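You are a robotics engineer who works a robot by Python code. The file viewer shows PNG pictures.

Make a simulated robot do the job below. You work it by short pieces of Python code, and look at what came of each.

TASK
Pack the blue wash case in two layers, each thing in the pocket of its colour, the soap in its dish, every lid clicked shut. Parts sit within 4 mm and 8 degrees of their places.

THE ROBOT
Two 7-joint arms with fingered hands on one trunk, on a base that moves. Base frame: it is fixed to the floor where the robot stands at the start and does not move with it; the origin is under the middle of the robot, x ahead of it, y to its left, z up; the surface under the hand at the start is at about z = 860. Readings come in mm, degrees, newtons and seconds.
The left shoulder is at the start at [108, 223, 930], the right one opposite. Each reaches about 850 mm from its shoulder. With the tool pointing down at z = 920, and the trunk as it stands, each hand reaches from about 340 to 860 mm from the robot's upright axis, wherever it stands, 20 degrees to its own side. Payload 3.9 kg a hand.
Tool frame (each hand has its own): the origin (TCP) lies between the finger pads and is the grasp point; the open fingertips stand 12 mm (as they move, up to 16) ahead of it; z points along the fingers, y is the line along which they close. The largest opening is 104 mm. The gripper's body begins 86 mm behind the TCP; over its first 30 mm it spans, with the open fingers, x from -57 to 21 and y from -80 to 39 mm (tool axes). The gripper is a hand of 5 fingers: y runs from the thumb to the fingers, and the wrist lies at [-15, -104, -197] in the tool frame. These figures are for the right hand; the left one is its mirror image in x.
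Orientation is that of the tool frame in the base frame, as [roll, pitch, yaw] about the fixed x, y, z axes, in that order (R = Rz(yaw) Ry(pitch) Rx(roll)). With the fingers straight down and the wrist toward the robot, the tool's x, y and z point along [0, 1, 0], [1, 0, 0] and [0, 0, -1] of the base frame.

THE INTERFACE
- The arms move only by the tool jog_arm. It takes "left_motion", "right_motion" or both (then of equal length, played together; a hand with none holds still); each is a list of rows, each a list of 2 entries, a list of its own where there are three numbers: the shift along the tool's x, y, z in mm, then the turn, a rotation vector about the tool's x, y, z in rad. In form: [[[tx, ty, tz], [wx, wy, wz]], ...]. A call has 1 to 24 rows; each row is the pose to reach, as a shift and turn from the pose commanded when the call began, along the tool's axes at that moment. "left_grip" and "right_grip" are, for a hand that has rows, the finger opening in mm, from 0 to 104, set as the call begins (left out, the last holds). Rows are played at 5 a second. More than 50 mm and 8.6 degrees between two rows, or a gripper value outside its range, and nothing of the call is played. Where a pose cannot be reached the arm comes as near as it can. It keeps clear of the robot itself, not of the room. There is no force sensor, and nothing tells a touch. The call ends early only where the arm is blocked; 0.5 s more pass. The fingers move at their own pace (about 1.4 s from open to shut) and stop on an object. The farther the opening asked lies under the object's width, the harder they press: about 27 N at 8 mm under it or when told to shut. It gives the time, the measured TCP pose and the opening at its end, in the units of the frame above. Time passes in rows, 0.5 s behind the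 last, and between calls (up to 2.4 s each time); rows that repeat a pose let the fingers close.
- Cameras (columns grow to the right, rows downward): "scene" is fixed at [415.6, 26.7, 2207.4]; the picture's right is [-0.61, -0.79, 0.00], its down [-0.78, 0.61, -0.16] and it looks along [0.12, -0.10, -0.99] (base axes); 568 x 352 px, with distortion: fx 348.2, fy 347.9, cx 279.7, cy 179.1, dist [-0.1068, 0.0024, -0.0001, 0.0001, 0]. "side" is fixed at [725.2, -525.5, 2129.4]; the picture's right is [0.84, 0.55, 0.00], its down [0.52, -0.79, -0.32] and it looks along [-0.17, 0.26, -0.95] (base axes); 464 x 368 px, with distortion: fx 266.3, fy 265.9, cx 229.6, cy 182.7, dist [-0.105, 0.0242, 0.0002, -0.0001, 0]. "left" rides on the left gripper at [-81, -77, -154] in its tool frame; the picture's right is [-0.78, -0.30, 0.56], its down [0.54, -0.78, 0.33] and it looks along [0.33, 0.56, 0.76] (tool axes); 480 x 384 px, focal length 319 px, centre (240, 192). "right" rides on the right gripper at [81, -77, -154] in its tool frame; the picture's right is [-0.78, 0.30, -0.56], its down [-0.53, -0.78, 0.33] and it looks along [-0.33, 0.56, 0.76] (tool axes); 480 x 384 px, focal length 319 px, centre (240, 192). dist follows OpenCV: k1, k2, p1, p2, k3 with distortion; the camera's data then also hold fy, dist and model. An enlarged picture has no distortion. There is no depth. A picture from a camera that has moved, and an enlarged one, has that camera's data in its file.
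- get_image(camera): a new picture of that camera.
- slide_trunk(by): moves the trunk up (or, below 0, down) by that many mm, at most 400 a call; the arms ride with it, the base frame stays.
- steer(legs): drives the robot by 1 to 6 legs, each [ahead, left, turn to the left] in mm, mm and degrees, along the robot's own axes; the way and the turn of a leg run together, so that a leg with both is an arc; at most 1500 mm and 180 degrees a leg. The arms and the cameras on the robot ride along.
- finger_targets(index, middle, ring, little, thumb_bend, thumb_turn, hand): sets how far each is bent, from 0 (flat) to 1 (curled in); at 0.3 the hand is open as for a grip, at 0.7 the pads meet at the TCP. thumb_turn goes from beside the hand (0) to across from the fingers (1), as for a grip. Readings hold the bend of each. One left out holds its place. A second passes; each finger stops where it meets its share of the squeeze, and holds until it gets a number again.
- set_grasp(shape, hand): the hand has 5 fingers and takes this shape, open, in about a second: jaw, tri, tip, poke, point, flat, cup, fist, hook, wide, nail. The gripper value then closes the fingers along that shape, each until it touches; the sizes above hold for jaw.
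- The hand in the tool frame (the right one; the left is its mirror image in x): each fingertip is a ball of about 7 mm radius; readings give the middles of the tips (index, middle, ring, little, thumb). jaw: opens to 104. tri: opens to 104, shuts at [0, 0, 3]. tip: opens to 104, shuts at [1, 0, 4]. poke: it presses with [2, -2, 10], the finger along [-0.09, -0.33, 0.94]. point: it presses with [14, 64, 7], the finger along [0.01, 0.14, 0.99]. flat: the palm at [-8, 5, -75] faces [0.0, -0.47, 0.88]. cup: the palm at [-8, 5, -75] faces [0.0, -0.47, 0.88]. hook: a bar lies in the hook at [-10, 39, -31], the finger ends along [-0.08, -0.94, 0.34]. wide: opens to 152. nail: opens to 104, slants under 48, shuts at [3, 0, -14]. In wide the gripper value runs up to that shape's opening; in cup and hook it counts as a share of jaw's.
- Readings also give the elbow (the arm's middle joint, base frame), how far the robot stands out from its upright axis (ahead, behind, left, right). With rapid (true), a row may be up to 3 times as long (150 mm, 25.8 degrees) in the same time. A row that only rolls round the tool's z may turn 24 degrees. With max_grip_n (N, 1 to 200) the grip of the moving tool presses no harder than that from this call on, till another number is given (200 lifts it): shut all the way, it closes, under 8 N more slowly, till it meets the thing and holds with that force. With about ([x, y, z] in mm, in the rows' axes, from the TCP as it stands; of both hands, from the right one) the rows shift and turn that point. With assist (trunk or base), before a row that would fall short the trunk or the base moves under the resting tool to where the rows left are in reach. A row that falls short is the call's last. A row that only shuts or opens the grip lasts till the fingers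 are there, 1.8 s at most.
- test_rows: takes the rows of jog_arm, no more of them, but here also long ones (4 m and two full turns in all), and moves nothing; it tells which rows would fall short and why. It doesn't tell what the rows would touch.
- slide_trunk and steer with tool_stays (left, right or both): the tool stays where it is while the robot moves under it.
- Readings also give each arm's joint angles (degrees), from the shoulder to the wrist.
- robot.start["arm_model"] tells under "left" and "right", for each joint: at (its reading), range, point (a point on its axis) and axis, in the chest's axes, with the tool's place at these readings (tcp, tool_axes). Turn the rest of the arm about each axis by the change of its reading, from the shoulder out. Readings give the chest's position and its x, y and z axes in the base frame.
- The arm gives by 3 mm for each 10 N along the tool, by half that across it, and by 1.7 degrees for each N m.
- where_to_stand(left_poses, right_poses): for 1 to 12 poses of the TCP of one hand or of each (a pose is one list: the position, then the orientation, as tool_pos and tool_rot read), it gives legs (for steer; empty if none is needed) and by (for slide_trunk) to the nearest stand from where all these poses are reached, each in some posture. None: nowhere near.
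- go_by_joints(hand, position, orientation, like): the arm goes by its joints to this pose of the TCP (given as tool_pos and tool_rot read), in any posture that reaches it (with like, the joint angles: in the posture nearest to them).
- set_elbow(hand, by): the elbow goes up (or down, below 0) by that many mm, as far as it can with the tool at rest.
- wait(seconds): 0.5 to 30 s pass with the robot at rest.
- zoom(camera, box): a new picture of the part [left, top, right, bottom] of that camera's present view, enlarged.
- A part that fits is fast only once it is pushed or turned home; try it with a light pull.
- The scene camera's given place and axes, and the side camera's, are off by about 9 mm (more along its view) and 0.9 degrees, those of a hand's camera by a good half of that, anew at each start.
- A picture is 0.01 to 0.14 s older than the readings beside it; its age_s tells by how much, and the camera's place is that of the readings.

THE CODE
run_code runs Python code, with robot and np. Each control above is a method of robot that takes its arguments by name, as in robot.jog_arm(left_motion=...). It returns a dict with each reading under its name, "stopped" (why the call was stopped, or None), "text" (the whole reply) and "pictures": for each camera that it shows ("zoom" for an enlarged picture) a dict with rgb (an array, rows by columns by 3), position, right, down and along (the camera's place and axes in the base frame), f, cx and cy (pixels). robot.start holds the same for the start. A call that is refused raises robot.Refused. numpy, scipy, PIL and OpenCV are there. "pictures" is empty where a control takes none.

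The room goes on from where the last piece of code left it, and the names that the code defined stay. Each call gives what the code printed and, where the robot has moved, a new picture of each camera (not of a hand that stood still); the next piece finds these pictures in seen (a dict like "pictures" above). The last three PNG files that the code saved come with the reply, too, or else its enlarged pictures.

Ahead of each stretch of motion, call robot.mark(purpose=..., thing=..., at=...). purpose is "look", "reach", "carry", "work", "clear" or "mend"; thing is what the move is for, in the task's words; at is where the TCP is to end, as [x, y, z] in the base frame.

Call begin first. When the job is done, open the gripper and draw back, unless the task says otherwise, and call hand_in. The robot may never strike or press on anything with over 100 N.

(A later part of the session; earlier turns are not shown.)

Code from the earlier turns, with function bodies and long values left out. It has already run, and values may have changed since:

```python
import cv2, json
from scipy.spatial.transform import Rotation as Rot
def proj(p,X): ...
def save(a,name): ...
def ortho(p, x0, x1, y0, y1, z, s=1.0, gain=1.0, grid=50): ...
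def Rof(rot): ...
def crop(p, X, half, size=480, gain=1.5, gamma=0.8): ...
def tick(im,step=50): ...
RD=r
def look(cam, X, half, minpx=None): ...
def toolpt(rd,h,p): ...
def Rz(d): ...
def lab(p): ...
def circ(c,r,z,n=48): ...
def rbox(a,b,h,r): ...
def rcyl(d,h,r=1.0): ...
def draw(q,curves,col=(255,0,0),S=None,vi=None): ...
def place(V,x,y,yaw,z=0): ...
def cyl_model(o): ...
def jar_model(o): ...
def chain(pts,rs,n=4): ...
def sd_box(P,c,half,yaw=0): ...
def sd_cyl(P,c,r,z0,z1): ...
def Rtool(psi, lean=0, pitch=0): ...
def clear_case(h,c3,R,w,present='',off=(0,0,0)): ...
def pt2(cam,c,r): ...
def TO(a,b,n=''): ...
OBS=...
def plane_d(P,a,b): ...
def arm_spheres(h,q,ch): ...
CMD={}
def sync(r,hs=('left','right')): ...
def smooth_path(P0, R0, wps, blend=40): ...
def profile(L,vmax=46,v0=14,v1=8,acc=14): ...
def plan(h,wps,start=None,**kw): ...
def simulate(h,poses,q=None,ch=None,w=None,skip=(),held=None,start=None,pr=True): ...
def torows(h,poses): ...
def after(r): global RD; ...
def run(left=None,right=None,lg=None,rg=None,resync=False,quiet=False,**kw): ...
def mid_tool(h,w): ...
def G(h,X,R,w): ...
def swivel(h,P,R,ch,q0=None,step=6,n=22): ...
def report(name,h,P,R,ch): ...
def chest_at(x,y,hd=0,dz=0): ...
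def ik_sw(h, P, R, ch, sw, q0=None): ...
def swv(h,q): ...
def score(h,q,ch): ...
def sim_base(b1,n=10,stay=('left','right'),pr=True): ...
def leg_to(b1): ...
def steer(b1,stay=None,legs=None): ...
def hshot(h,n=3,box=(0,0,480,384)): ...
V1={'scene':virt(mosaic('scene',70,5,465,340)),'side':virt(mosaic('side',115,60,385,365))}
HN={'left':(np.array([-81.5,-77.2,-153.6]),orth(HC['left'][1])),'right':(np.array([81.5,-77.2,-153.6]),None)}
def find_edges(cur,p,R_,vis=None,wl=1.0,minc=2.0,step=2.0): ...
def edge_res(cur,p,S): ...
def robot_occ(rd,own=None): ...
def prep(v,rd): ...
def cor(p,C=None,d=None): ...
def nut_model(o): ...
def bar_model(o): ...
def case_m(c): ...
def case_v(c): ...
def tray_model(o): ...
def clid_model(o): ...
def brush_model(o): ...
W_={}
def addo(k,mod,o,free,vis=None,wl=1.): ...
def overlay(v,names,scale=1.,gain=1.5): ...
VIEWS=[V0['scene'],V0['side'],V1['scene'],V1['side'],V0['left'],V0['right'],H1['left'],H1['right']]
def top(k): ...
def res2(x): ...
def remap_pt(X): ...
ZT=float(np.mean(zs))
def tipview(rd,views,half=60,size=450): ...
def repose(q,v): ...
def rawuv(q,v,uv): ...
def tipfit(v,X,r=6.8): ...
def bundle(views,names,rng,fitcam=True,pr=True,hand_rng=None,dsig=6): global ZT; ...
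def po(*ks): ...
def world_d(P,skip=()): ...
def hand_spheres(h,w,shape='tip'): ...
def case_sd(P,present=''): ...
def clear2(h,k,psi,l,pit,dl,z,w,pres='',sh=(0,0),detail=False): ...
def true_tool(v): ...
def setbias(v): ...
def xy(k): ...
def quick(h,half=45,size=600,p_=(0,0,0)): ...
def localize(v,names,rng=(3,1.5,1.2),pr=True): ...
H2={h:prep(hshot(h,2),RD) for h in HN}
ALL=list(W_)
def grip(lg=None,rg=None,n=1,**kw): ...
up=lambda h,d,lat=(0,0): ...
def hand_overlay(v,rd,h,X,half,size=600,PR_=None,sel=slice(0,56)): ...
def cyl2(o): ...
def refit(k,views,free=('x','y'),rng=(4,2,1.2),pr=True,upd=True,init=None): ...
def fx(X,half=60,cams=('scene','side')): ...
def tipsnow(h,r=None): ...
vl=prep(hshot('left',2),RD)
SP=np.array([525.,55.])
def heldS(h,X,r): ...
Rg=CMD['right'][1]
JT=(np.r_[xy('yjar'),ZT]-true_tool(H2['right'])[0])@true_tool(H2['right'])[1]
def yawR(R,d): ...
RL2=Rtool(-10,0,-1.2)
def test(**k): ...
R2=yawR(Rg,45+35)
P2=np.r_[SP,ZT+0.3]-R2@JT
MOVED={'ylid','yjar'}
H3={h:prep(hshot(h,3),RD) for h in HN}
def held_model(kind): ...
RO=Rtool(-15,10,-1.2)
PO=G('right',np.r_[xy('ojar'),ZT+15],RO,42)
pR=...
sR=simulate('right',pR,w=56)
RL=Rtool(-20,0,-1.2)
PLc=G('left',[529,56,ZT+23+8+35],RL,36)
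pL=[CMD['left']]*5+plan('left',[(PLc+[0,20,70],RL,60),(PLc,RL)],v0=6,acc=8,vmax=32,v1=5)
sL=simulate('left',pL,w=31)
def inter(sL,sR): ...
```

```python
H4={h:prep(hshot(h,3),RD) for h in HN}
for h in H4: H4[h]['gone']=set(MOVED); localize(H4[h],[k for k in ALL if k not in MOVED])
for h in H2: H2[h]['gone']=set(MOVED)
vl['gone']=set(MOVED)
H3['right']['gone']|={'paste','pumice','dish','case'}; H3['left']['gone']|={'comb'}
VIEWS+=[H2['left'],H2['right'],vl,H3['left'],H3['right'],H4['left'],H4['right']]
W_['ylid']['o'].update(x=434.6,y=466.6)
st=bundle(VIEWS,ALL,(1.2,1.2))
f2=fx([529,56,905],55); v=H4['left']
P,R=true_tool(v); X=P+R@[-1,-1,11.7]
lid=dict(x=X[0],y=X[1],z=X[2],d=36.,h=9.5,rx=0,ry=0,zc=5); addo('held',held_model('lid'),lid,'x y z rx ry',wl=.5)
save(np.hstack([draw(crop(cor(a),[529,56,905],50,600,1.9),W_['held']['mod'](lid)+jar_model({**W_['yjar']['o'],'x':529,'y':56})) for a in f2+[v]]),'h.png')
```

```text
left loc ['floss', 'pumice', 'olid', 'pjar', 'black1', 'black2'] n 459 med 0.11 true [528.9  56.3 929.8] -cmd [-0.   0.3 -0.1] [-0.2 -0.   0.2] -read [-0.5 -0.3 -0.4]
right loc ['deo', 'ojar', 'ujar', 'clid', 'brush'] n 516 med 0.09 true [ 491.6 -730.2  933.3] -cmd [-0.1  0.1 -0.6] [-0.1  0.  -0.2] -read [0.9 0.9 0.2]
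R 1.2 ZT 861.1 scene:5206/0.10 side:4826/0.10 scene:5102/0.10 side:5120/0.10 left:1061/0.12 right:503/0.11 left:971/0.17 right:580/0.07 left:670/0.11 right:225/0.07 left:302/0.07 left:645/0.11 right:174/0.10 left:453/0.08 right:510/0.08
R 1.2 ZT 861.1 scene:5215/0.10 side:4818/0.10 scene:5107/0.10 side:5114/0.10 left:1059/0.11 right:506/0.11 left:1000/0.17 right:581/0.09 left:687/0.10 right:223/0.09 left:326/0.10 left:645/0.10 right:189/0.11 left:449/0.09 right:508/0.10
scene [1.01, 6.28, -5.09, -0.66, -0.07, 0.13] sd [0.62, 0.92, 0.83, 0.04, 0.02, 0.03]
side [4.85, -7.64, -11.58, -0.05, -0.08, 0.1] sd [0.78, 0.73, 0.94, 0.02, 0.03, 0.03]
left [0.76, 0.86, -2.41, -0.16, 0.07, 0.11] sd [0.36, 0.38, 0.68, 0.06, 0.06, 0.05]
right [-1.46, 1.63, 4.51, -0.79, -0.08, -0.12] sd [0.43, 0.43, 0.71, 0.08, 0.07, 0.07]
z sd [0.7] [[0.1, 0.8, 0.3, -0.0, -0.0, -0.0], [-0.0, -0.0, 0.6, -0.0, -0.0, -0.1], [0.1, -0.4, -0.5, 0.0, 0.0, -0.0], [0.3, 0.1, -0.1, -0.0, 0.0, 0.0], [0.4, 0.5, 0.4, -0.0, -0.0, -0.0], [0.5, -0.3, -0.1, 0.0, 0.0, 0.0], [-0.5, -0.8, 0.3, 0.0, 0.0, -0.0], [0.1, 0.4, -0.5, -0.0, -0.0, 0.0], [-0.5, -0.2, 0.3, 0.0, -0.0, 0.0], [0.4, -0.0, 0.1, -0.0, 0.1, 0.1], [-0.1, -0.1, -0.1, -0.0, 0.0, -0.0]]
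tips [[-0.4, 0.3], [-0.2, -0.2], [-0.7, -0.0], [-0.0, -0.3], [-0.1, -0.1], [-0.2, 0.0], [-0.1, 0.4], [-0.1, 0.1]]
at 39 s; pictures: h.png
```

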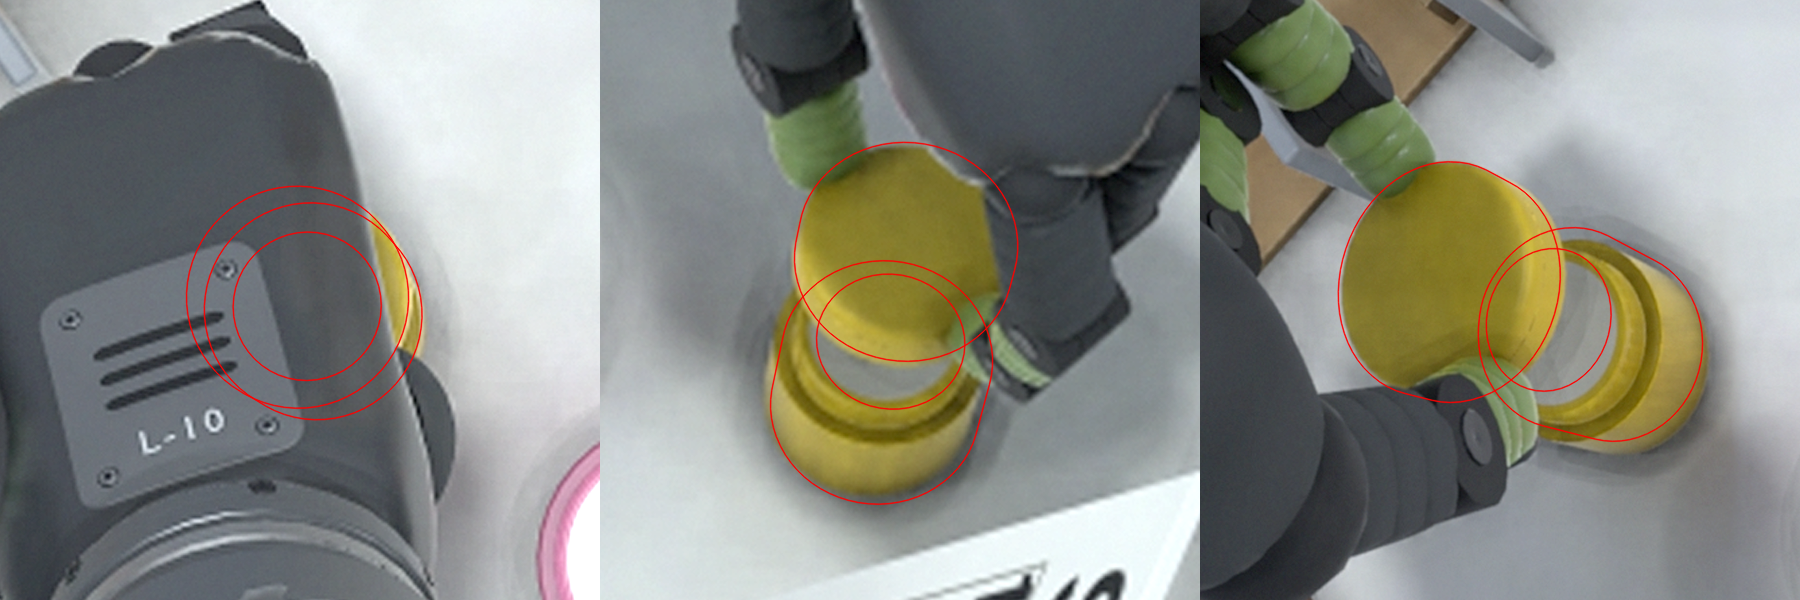

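```python
def occl(v,S): q=dict(v); q['occ']=np.vstack([v['occ'],S]); return q
def lid_occ(o): return np.array([np.r_[p_,5.] for rr in(o['d']/2-4.5,o['d']/2-11,1) for p_ in circ((o['x'],o['y']),rr,o['z']+5,24)])
def hull_vis(Vs):
    # visibility test against convex bodies given by vertex arrays (assumed nearer to the camera)
    def f(p,X,ci):
        ok=np.ones(len(X),bool); u=proj(p,X)
        for V in Vs:
            hl=cv2.convexHull(proj(p,V).astype(np.float32)); k=p['f']/np.mean((V-p['position'])@p['along'])
            ok&=np.array([cv2.pointPolygonTest(hl,(float(a),float(b)),True)<-1.5*k for a,b in u])
        return ok
    return f
def cap_measure(k,views,init):
    L=refit('held',views,free=('x','y','z','rx','ry'),rng=(2,1.2,1.2))
    W_[k]['vis']=lambda o:hull_vis([W_['held']['mod'](L)[0][1]]); J=refit(k,views,init=init,rng=(3,1.5,1.2)); W_[k]['vis']=None
    return L,J
L,J=cap_measure('yjar',[f2[1],v],dict(x=527.5,y=55))
print('single views'); refit('held',[v],free=('x','y','z','rx','ry'),rng=(1.2,),upd=False)
save(np.hstack([draw(crop(cor(a),[529,56,905],45,700,1.9),W_['held']['mod'](L)+jar_model(J)) for a in [f2[1],v]]),'h.png')
print((np.array([L['x'],L['y'],L['z']])-P)@R, 'lid bottom over counter',L['z']-ZT)
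```

```text
held {'x': 528.1, 'y': 55.4, 'z': 917.1, 'rx': 1.5, 'ry': -1.7} moved [np.float64(0.1), np.float64(-0.3), np.float64(-1.2), 1.5, -1.7] n [28, 43] med 0.09 inl 0.97
yjar {'x': 526.9, 'y': 56.8} moved [151.7, 825.9] n [54, 60] med 0.20 inl 0.99
single views
held {'x': 527.8, 'y': 55.4, 'z': 917.5, 'rx': 0.1, 'ry': -2.1} moved [-0.3, -0.1, 0.4, -1.3, -0.4] n [43] med 0.04 inl 0.98
[-1.2 -0.9 12.9] lid bottom over counter 56.03087392310567
at 39 s; pictures: h.png
```

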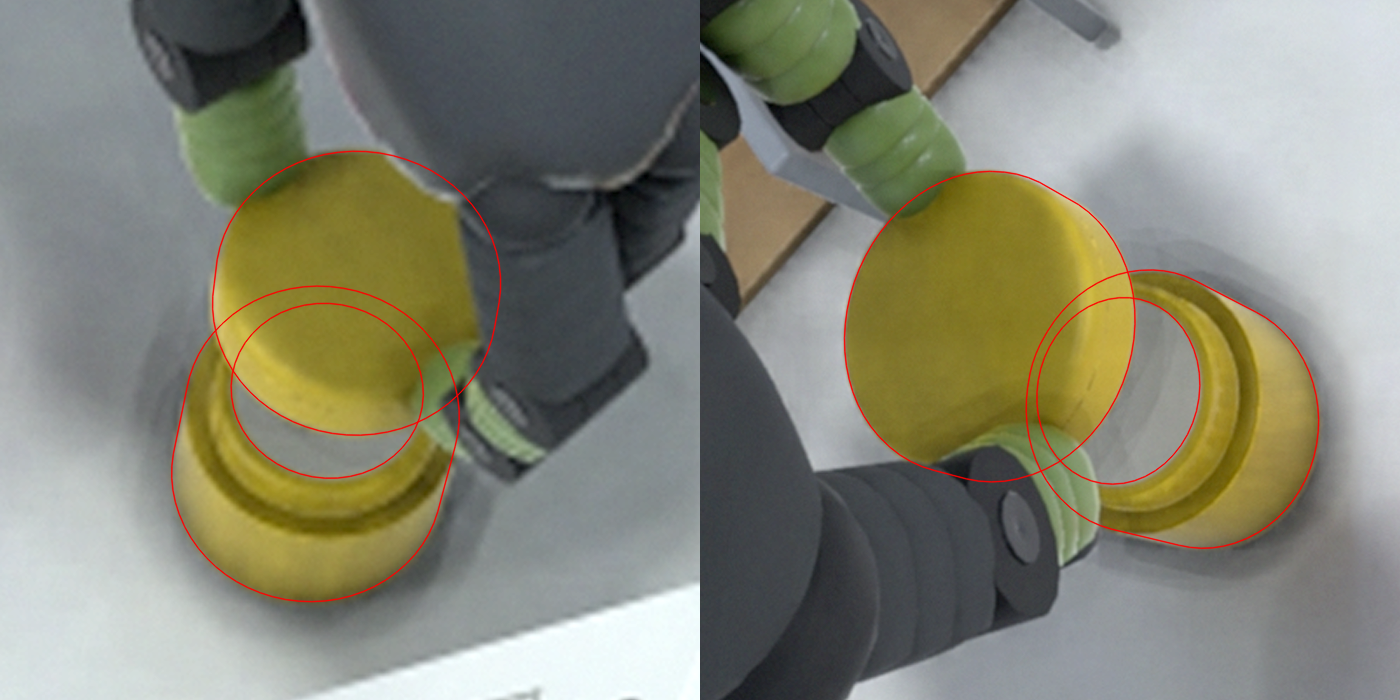

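```python
setbias(v); P,R=CMD['left']
def align(h,c_now,c_goal,dR=np.eye(3)):
    P,R=CMD[h]; return (np.array(c_goal,float)+dR@(P-c_now),dR@R)
cb=np.array([L['x'],L['y'],L['z']]); dR=Rot.from_rotvec([-.7,1.6,0],degrees=True).as_matrix()
g1=align('left',cb,[J['x'],J['y'],ZT+34],dR); g2=(g1[0]-[0,0,10],g1[1])
robot.mark(purpose='work',thing='yellow lid',at=(g2[0]-[0,0,7]).tolist())
r=run(left=plan('left',[g1+(5,),g2],v0=8,v1=3,acc=4,vmax=12)); tipsnow('left')
def sideview(h,X,half=40,size=600,cams=('side',),curves=None,name='h.png',ret=False):
    vs=fx(X,half+8,cams)+[prep(look(h,X,half+8),RD)]
    im=np.hstack([draw(crop(cor(a),X,half,size,1.9),curves or []) for a in vs]); save(im,name); return vs
vs=sideview('left',[J['x'],J['y'],ZT+22],35,700)
```

```text
t 40.2 left [527.9, 57.7, 897.6] err [-0.3 -0.3 -0.3] [ 0.2 -0.1  0. ] w 29.5 q [  79.   54. -105.  116.   36.  -53.   72.] elb [ 337.  381. 1196.] chest z 1239.7
left tips [-1.6, 20.3, 4.0] [-1.4, -23.2, 3.2] sep 43.5 mid [526.   56.7 894. ] h [32.6 33.3]
at 40 s; pictures: scene, left, side, h.png
```

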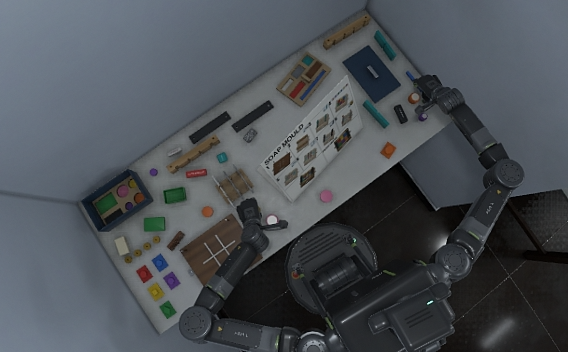

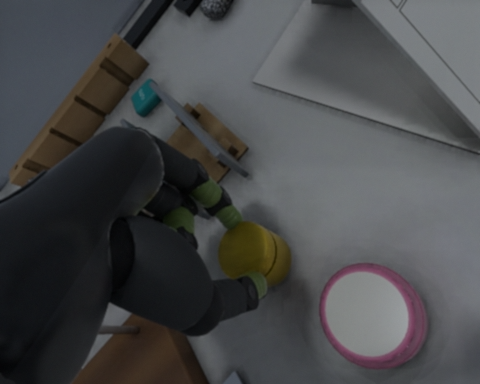

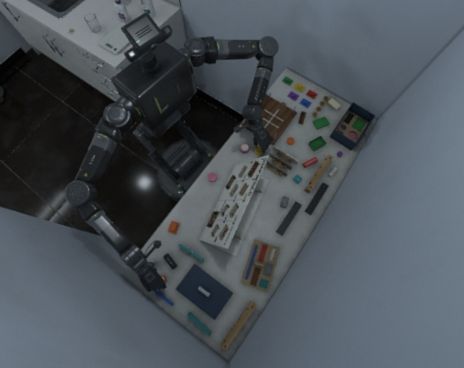

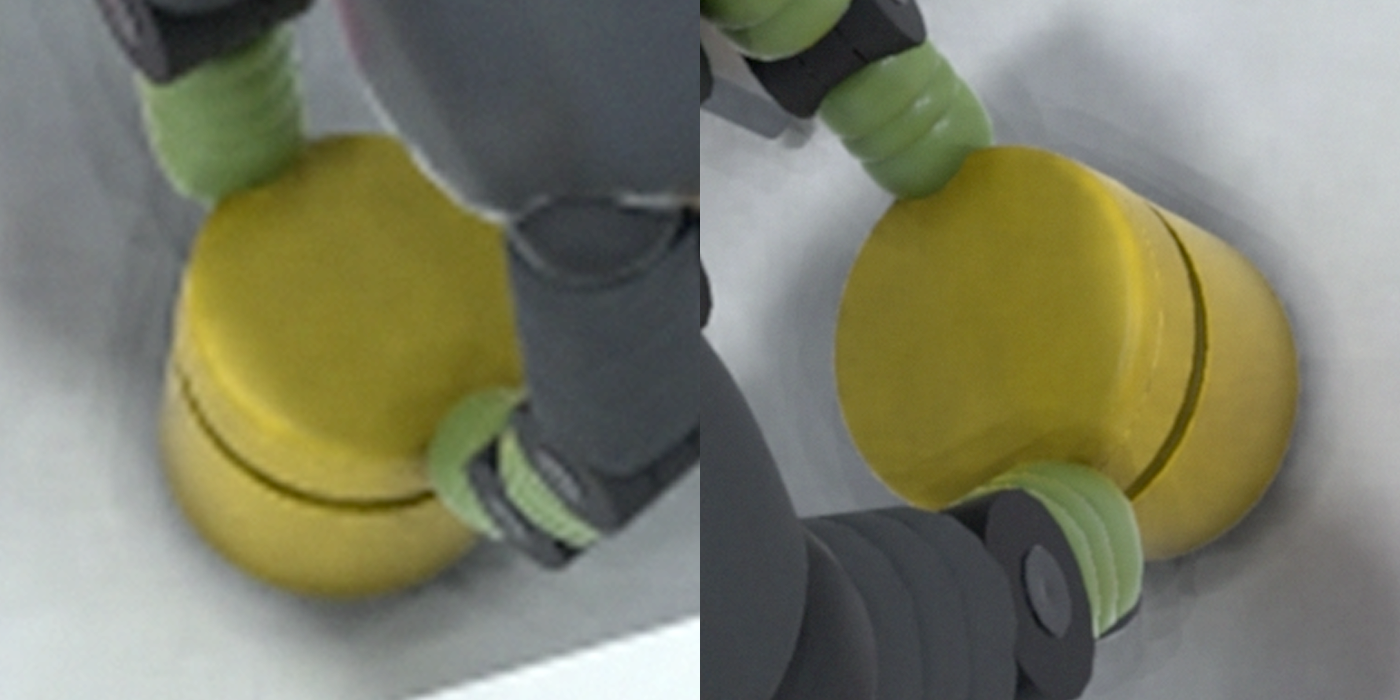

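```python
r=run(left=plan('left',[up('left',-9)],v0=3,v1=2,acc=1,vmax=3)); tipsnow('left')
vs=sideview('left',[J['x'],J['y'],ZT+22],35,700)
```

```text
t 41.1 left [528.0, 58.0, 894.2] err [-0.2  0.   5.3] [ 0.1 -0.5 -0.1] w 29.7 q [  79.   54. -105.  116.   35.  -53.   72.] elb [ 336.  384. 1191.] chest z 1238.2
left tips [-1.6, 20.3, 4.0] [-0.5, -23.4, 2.8] sep 43.7 mid [526.2  57.5 890.8] h [29.4 30.1]
at 41 s; pictures: scene, left, side, h.png
```

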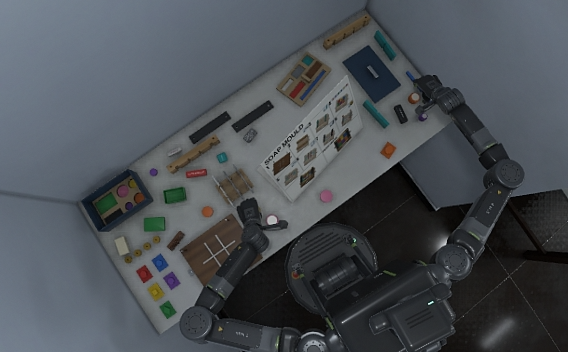

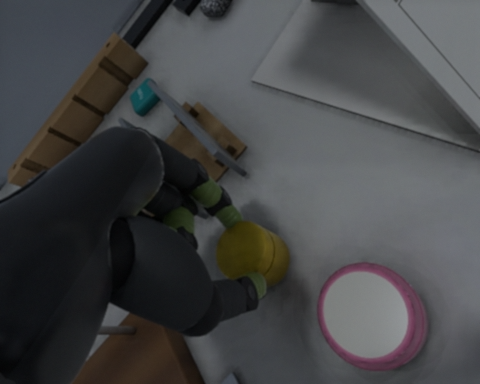

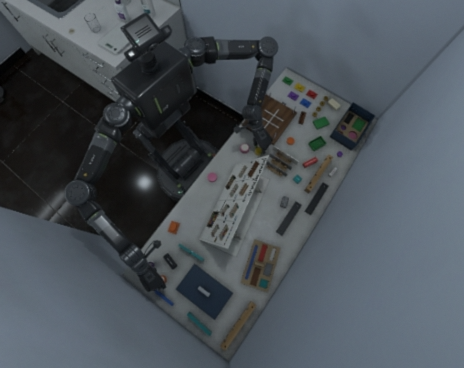

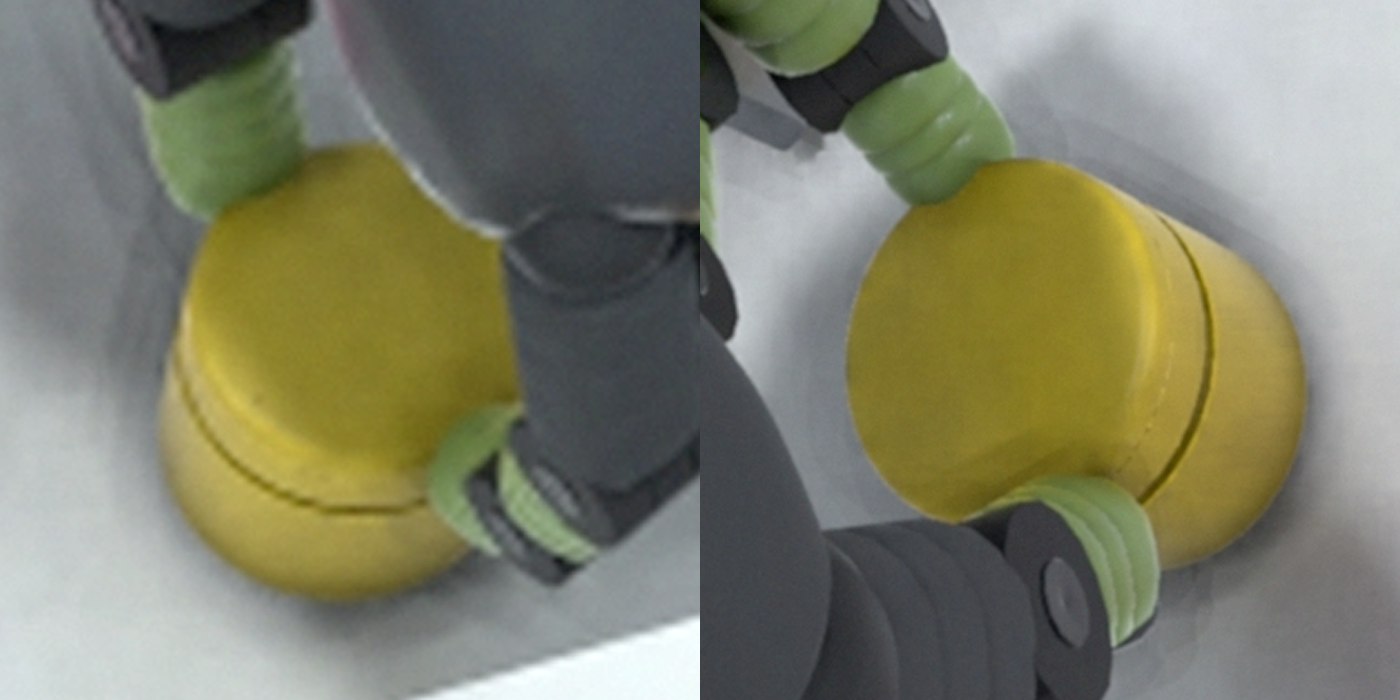

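```python
def capped_model(o):
    P=lambda V:place(V,o['x'],o['y'],0,o['z'])
    return [('hull',P(np.vstack([rcyl(o['d'],20,1.2),rcyl(o['d'],9.5,1.2)+[0,0,o['H']-9.5]])))]
addo('capd',capped_model,dict(x=J['x'],y=J['y'],z=ZT,d=36.,H=34.),'x y H',wl=.5)
localize(vs[1],[k for k in ALL if k not in MOVED]); refit('capd',vs,free=('x','y','H'),rng=(2,1.2))
imA=crop(cor(vs[1]),[J['x'],J['y']-12,ZT+24],14,600,1.9)['rgb']
r=run(left=plan('left',[up('left',-4)],v0=2,v1=2,acc=1,vmax=3)); tipsnow('left')
vs=sideview('left',[J['x'],J['y'],ZT+22],35,700); refit('capd',vs,free=('x','y','H'),rng=(2,1.2))
imB=crop(cor(vs[1]),[J['x'],J['y']-12,ZT+24],14,600,1.9)['rgb']; save(np.hstack([imA,imB]),'h.png')
```

```text
left loc ['pjar'] n 19 med 0.01 true [528.3  57.6 894.7] -cmd [ 0.1 -0.4  5.9] [ 0.1 -0.5 -0.1] -read [ 0.3 -0.4  0.5]
capd {'x': 527.2, 'y': 57.5, 'H': 32.6} moved [0.4, 0.6, -1.4] n [36, 54] med 0.10 inl 0.99
t 41.8 left [529.3, 57.6, 891.6] err [ 1.1 -0.4  6.7] [ 0.1 -0.5 -0.1] w 29.8 q [  78.   54. -105.  116.   35.  -52.   72.] elb [ 340.  379. 1190.] chest z 1239.7
left tips [-2.0, 19.3, 3.2] [-1.7, -24.3, 2.8] sep 43.6 mid [526.3  56.6 888.6] h [27.6 27.6]
capd {'x': 527.5, 'y': 57.2, 'H': 31.6} moved [0.3, -0.3, -1.0] n [37, 55] med 0.09 inl 0.96
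at 42 s; pictures: scene, side, h.png
```

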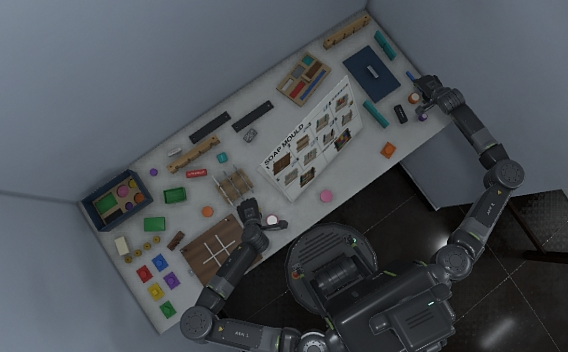

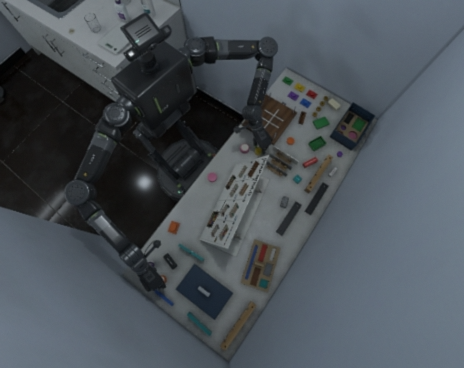

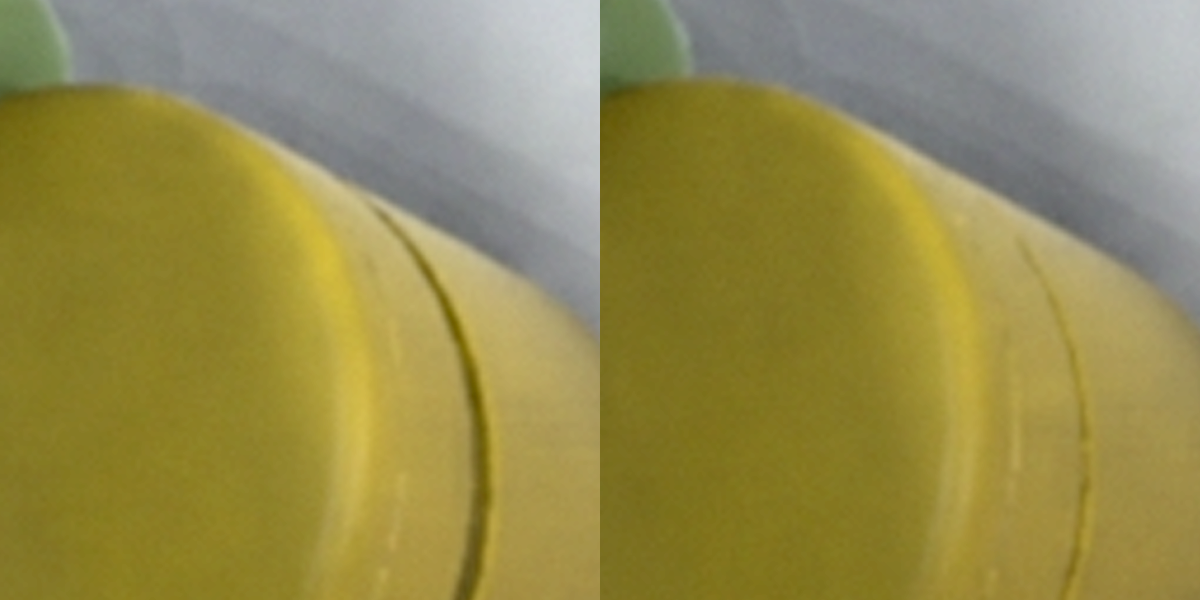

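```python
C=np.array([W_['capd']['o']['x'],W_['capd']['o']['y']])
robot.mark(purpose='reach',thing='yellow jar',at=[*C,ZT+32])
r=run(left=[up('left',4),up('left',7.5)],quiet=True)
RL=Rtool(30,30,-1.2); PL=G('left',np.r_[C,ZT+28]+Rz(30)@[0,2,0],RL,36)
pL=[CMD['left']]+plan('left',[(PL+[0,0,4],Rtool(24,26,-1.2),5),(PL,RL)],v1=8); sL=simulate('left',pL,w=46)
setbias(H4['right']); PO=G('right',np.r_[xy('ojar'),ZT+15],RO,42)
pR=plan('right',[(PO,RO)],v1=6); sR=simulate('right',pR)
if min(v[0] for s_ in(sL,sR) for v in s_['best'].values())>5:
    r=run(left=pL,right=pR,lg=46); tipsnow('left'); tipsnow('right')
    vs=sideview('left',[*C,ZT+22],45,600,cams=('scene','side'))
    localize(vs[2],[k for k in ALL if k not in MOVED]); refit('capd',vs,free=('x','y','H'),rng=(2,1.2))
```

```text
left rows 12 ikerr 0.2 jm 21 q [ 58.  56. -92. 123.  10. -72. 134.] elb [ 310.  388. 1132.] | hand-rack 0@3, hand-table 20@0, hand-mould 27@11, hand-pin1 28@6, hand-rackbase 41@0
right rows 4 ikerr 0.2 jm 2 q [  66.   69.  -87.   64. -107.   31. -170.] elb [ 122. -598. 1184.] | hand-table 8@3, hand-wallR 54@0, arm-wallR 89@0, hand-teal1 101@3, hand-teal2 133@3
at 42 s; pictures: scene, side
```

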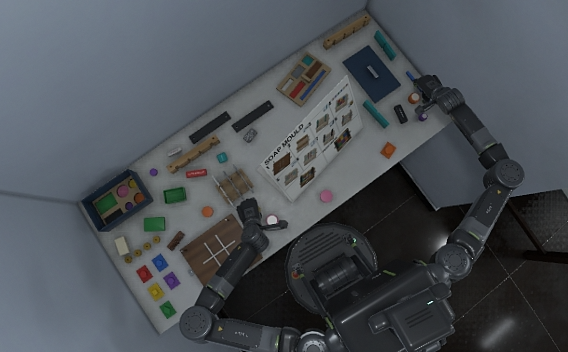

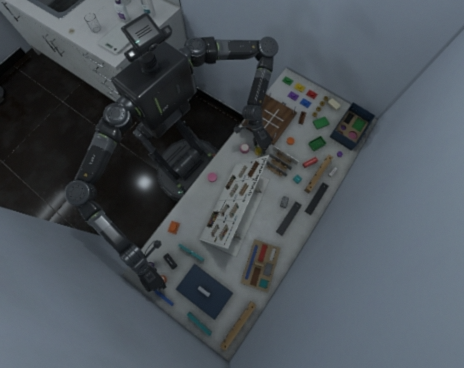

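```python
R1=Rtool(18,6,-1.2); P1=G('left',np.r_[C,ZT+31],R1,36)
pL=[CMD['left']]+plan('left',[(P1,R1,40),(PL,RL)],v1=8); sL=simulate('left',pL,w=43)
if min(v[0] for s_ in(sL,sR) for v in s_['best'].values())>3:
    r=run(left=pL,right=pR,lg=43); tipsnow('left'); tipsnow('right')
    vs=sideview('left',[*C,ZT+22],45,600,cams=('scene','side'))
    localize(vs[2],[k for k in ALL if k not in MOVED]); refit('capd',vs,free=('x','y','H'),rng=(2,1.2))
```

```text
left rows 13 ikerr 0.2 jm 21 q [ 60.  55. -95. 123.  10. -72. 135.] elb [ 314.  387. 1137.] | hand-rack 0@4, hand-table 20@0, hand-mould 27@12, hand-pin1 38@9, hand-rackbase 42@3
at 42 s; pictures: none, as the robot has not moved
```

```python
FF=[cor(V1['scene']),cor(V1['side'])]
save(np.hstack([tick(ortho(FF[0],360,760,-20,400,ZT+42,2.2,1.6,50),10000),tick(ortho(FF[1],360,760,-20,400,ZT+42,2.2,1.6,50),10000)]),'h.png')
```

```text
at 42 s; pictures: h.png
```

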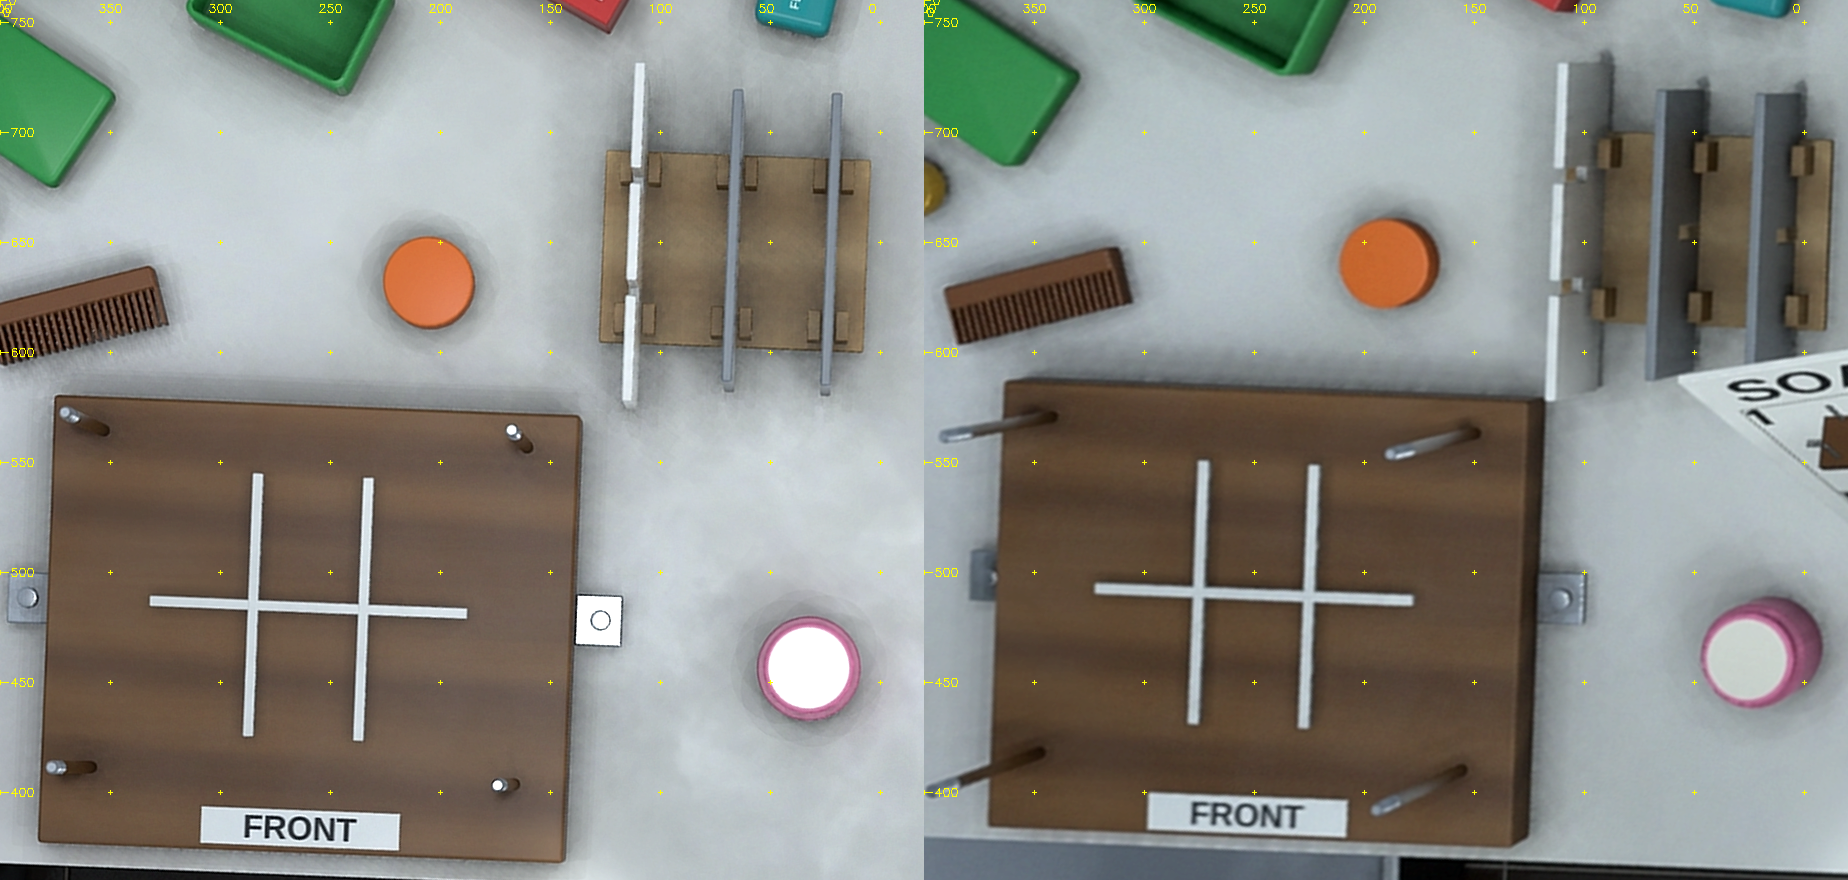

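```python
OBS.pop('rack')
OBS.update(plateW=([654.5,111.5,ZT+21],[77,3,21.5],-2),plate1=([653,67,ZT+21],[66.5,3,21.5],-2),plate2=([651,22.5,ZT+21],[66.5,3,21.5],-2),rackbase=([649,66,ZT+6],[45,62,7],-2),mould=([476,262,ZT+10],[104,123,10],-2.2))
for k,p_ in zip(('pin1','pin2','pin3','pin4'),[(558,162),(403,168),(566,355),(411,361)]): OBS[k]=([*p_,ZT+45],[4,4,45],0)
sL=simulate('left',pL,w=43)
if min(v[0] for s_ in(sL,sR) for v in s_['best'].values())>5:
    r=run(left=pL,right=pR,lg=43); tipsnow('left'); tipsnow('right')
    vs=sideview('left',[*C,ZT+22],45,600,cams=('scene','side'))
    localize(vs[2],[k for k in ALL if k not in MOVED]); refit('capd',vs,free=('x','y','H'),rng=(2,1.2))
```

```text
left rows 13 ikerr 0.2 jm 21 q [ 60.  55. -95. 123.  10. -72. 135.] elb [ 314.  387. 1137.] | hand-plate1 15@5, hand-plate2 19@0, hand-table 20@0, hand-mould 24@12, hand-plateW 26@12
t 45.3 left [525.4, 60.8, 891.8] err [-0.3  0.5 -0.1] [0.3 0.3 0. ] w 43.9 q [ 60.  55. -95. 123.  10. -72. 135.] elb [ 313.  390. 1139.] chest z 1241.4
t 45.3 right [491.1, -730.1, 880.1] err [-0.5 -0.3  0.8] [0.  0.  0.2] w 54.6 q [  66.   68.  -87.   64. -106.   31. -171.] elb [ 120. -596. 1186.] chest z 1241.4
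left tips [0.3, 28.3, 4.2] [-0.2, -30.3, 3.6] sep 58.6 mid [525.5  58.7 888.4] h [27.5 27.2]
right tips [0.0, 34.4, 3.9] [0.4, -36.1, 2.9] sep 70.5 mid [ 490.2 -730.3  876.7] h [15.9 15.4]
left loc [] n 6 med 0.00 true [524.9  60.8 892.3] -cmd [-0.7  0.5  0.4] [0.3 0.3 0.1] -read [-0.5  0.   0.5]
capd {'x': 526.4, 'y': 57.9, 'H': 30.9} moved [-1.1, 0.7, -0.7] n [46, 67, 53] med 0.18 inl 0.91
at 45 s; pictures: scene, right, left, side, h.png
```

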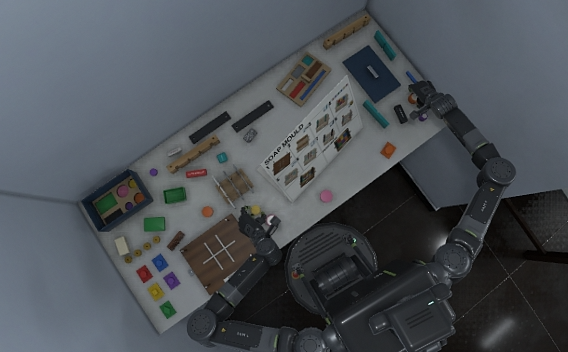

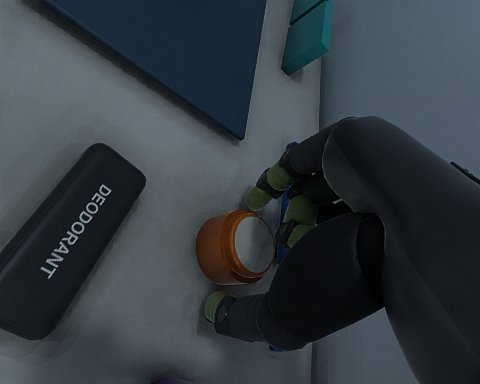

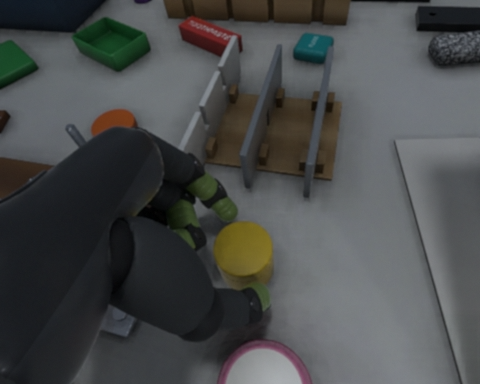

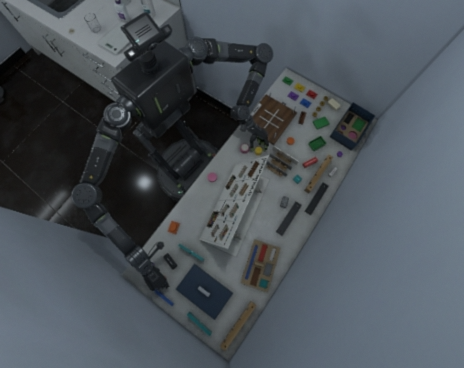

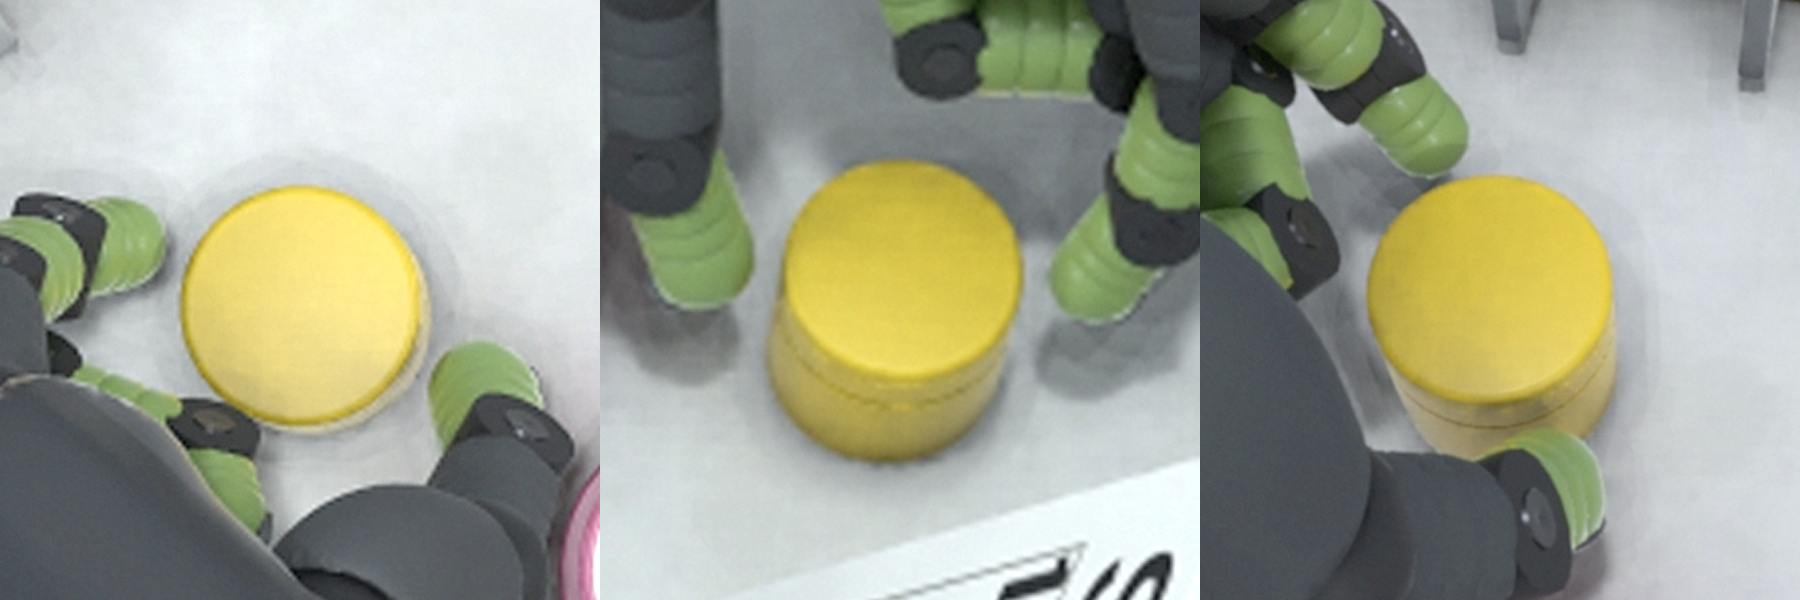

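```python
r=run(left=[(CMD['left'][0]+Rz(30)@[0,.5,0],CMD['left'][1])],right=[CMD['right']],lg=18,rg=24,max_grip_n=15); tipsnow('left'); tipsnow('right')
OJT=(np.r_[xy('ojar'),ZT]-np.array(RD['right_tool_pos']))@Rof(RD['right_tool_rot']); MOVED|={'ojar'}
def cpt(a,b,z): o=W_['case']['o']; return np.r_[(Rz(o['yaw'])@[a,b,0])[:2]+[o['x'],o['y']],ZT+z]
CK=dict(W_['case']['o'])
for k,(a,b,hf) in {'caseF':(68.3,0,[2.5,111,40]),'caseN':(-68.3,0,[2.5,111,40]),'caseL':(0,108.4,[70.8,2.5,40]),'caseR':(0,-108.4,[70.8,2.5,40])}.items(): OBS[k]=(cpt(a,b,40),hf,CK['yaw'])
pL=plan('left',[up('left',130)+(60,),([590,320,1040],Rtool(44,30,-1.2))],v0=5,acc=10); sL=simulate('left',pL,w=32)
pR=plan('right',[up('right',60)+(30,),(CMD['right'][0]+[-50,60,130],yawR(CMD['right'][1],10))],v0=6); sR=simulate('right',pR,w=38)
robot.mark(purpose='carry',thing='yellow jar',at=cpt(CK['ya'],CK['yb'],38).tolist())
r=run(left=pL,right=pR); tipsnow('left'); tipsnow('right')
vs=sideview('left',toolpt(RD,'left',[0,0,10]),45,600,cams=('scene','side'))
Ry_=Rtool(33.6,30,-1.2); Py=G('left',cpt(CK['ya'],CK['yb'],36),Ry_,36)
for b in [(200,-20,-20),(220,0,-20),(230,-10,-15),(210,20,-25)]:
    print(b); o,ch=sim_base(b,stay=('right',)); simulate('left',plan('left',[(Py+[0,0,90],Ry_),(Py,Ry_)],start=o['left'][1]),q=o['left'][0],ch=ch,w=32,start=o['left'][1])
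```

```text
t 46.6 left [525.6, 60.9, 891.7] err [ 0.2  0.2 -0.2] [ 0.3  0.3 -0.1] w 33.2 q [ 60.  55. -95. 123.  10. -72. 135.] elb [ 313.  390. 1139.] chest z 1241.4
t 46.6 right [491.1, -730.2, 879.9] err [-0.5 -0.4  0.6] [0.  0.  0.2] w 35.4 q [  66.   68.  -87.   64. -106.   31. -171.] elb [ 120. -596. 1186.] chest z 1241.4
left tips [-1.0, 21.5, 2.8] [0.2, -22.4, 2.8] sep 43.9 mid [526.1  59.2 889.5] h [29.1 27.7]
right tips [-0.9, 24.3, 4.1] [0.4, -25.7, 2.5] sep 50.0 mid [ 490.3 -730.8  876.7] h [15.5 15.8]
left rows 13 ikerr 0.1 jm 11 q [ 77.  89. -84. 115.  46. -53. 104.] elb [ 175.  476. 1238.] | hand-table 23@0, hand-mould 26@0, hand-plate1 29@0, hand-plateW 30@0, hand-pin1 37@0
right rows 8 ikerr 0.2 jm 0 q [ 127.   84. -137.   93. -102.   43. -172.] elb [  38. -613. 1256.] | hand-table 10@0, hand-wallR 54@0, arm-wallR 89@0, hand-teal1 104@0, hand-teal2 135@0
t 50.5 left [591.4, 320.4, 1040.8] err [1.4 0.4 0.8] [ 0.3 -0.  -0. ] w 32.0 q [ 77.  88. -84. 114.  46. -54. 104.] elb [ 175.  477. 1238.] chest z 1242.3
t 50.5 right [441.8, -669.0, 1011.5] err [0.2 0.8 2.2] [-0.2 -0.1  0. ] w 35.3 q [ 116.   85. -124.   93. -104.   44. -172.] elb [  37. -610. 1253.] chest z 1242.3
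left tips [-1.0, 21.5, 2.8] [-0.5, -21.7, 3.2] sep 43.2 mid [ 592.9  318.8 1038.6] h [178.3 176.7]
right tips [-0.9, 24.3, 4.1] [0.4, -25.7, 2.5] sep 50.0 mid [ 441.1 -669.8 1008.3] h [147.1 147.3]
(200, -20, -20)
left q [ 77.  88. -84. 114.  46. -54. 104.] err 0.0 jm 29 (np.float64(84.67324958958969), 'arm-wallL') [ 803.  241. 1046.]
right q [ 133.   87. -143.  101. -108.   42. -172.] err 33.4 jm 0 (np.float64(114.3292853067475), 'hand-wallR') [ 442. -670. 1009.]
left rows 9 ikerr 0.1 jm 31 q [ 64.  74. -92.  65.  70. -18.  74.] elb [ 486.  441. 1195.] | hand-caseF 2@8, hand-caseR 6@8, hand-caseN 28@8, hand-table 29@8, hand-wallB 40@7
(220, 0, -20)
left q [ 77.  88. -84. 114.  46. -54. 104.] err 0.0 jm 29 (np.float64(63.98708583432875), 'arm-wallL') [ 823.  261. 1046.]
right q [ 136.   89. -145.  101. -110.   43. -172.] err 48.5 jm 0 (np.float64(114.3292853067475), 'hand-wallR') [ 442. -670. 1009.]
left rows 9 ikerr 0.2 jm 31 q [ 64.  77. -92.  74.  54. -21.  91.] elb [ 494.  471. 1201.] | hand-caseF 2@6, hand-caseR 6@6, hand-caseN 28@8, hand-table 29@8, hand-wallB 40@5
(230, -10, -15)
left q [ 77.  88. -84. 114.  46. -54. 104.] err 0.0 jm 29 (np.float64(57.254343707183494), 'arm-wallL') [ 808.  303. 1046.]
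right q [ -32.  142.  -43.   99. -101.  -30. -138.] err 0.0 jm 4 (np.float64(114.3292853067475), 'hand-wallR') [ 442. -670. 1009.]
left rows 8 ikerr 0.2 jm 31 q [ 65.  71. -90.  71.  58. -22.  84.] elb [ 487.  465. 1190.] | hand-caseF 2@6, hand-caseR 6@6, hand-caseN 28@7, hand-table 29@7, hand-wallB 40@6
(210, 20, -25)
left q [ 77.  88. -84. 114.  46. -54. 104.] err 0.0 jm 29 (np.float64(64.59720107400193), 'arm-wallL') [ 833.  228. 1046.]
right q [ 131.   78. -146.   96. -104.   35. -172.] err 50.8 jm 0 (np.float64(114.3292853067475), 'hand-wallR') [ 442. -670. 1009.]
left rows 9 ikerr 0.1 jm 31 q [ 63.  82. -94.  77.  47. -20. 102.] elb [ 503.  483. 1212.] | hand-caseF 2@6, hand-caseR 6@7, hand-caseN 28@8, hand-table 29@8, hand-wallB 40@6
at 50 s; pictures: scene, right, left, side, h.png
```

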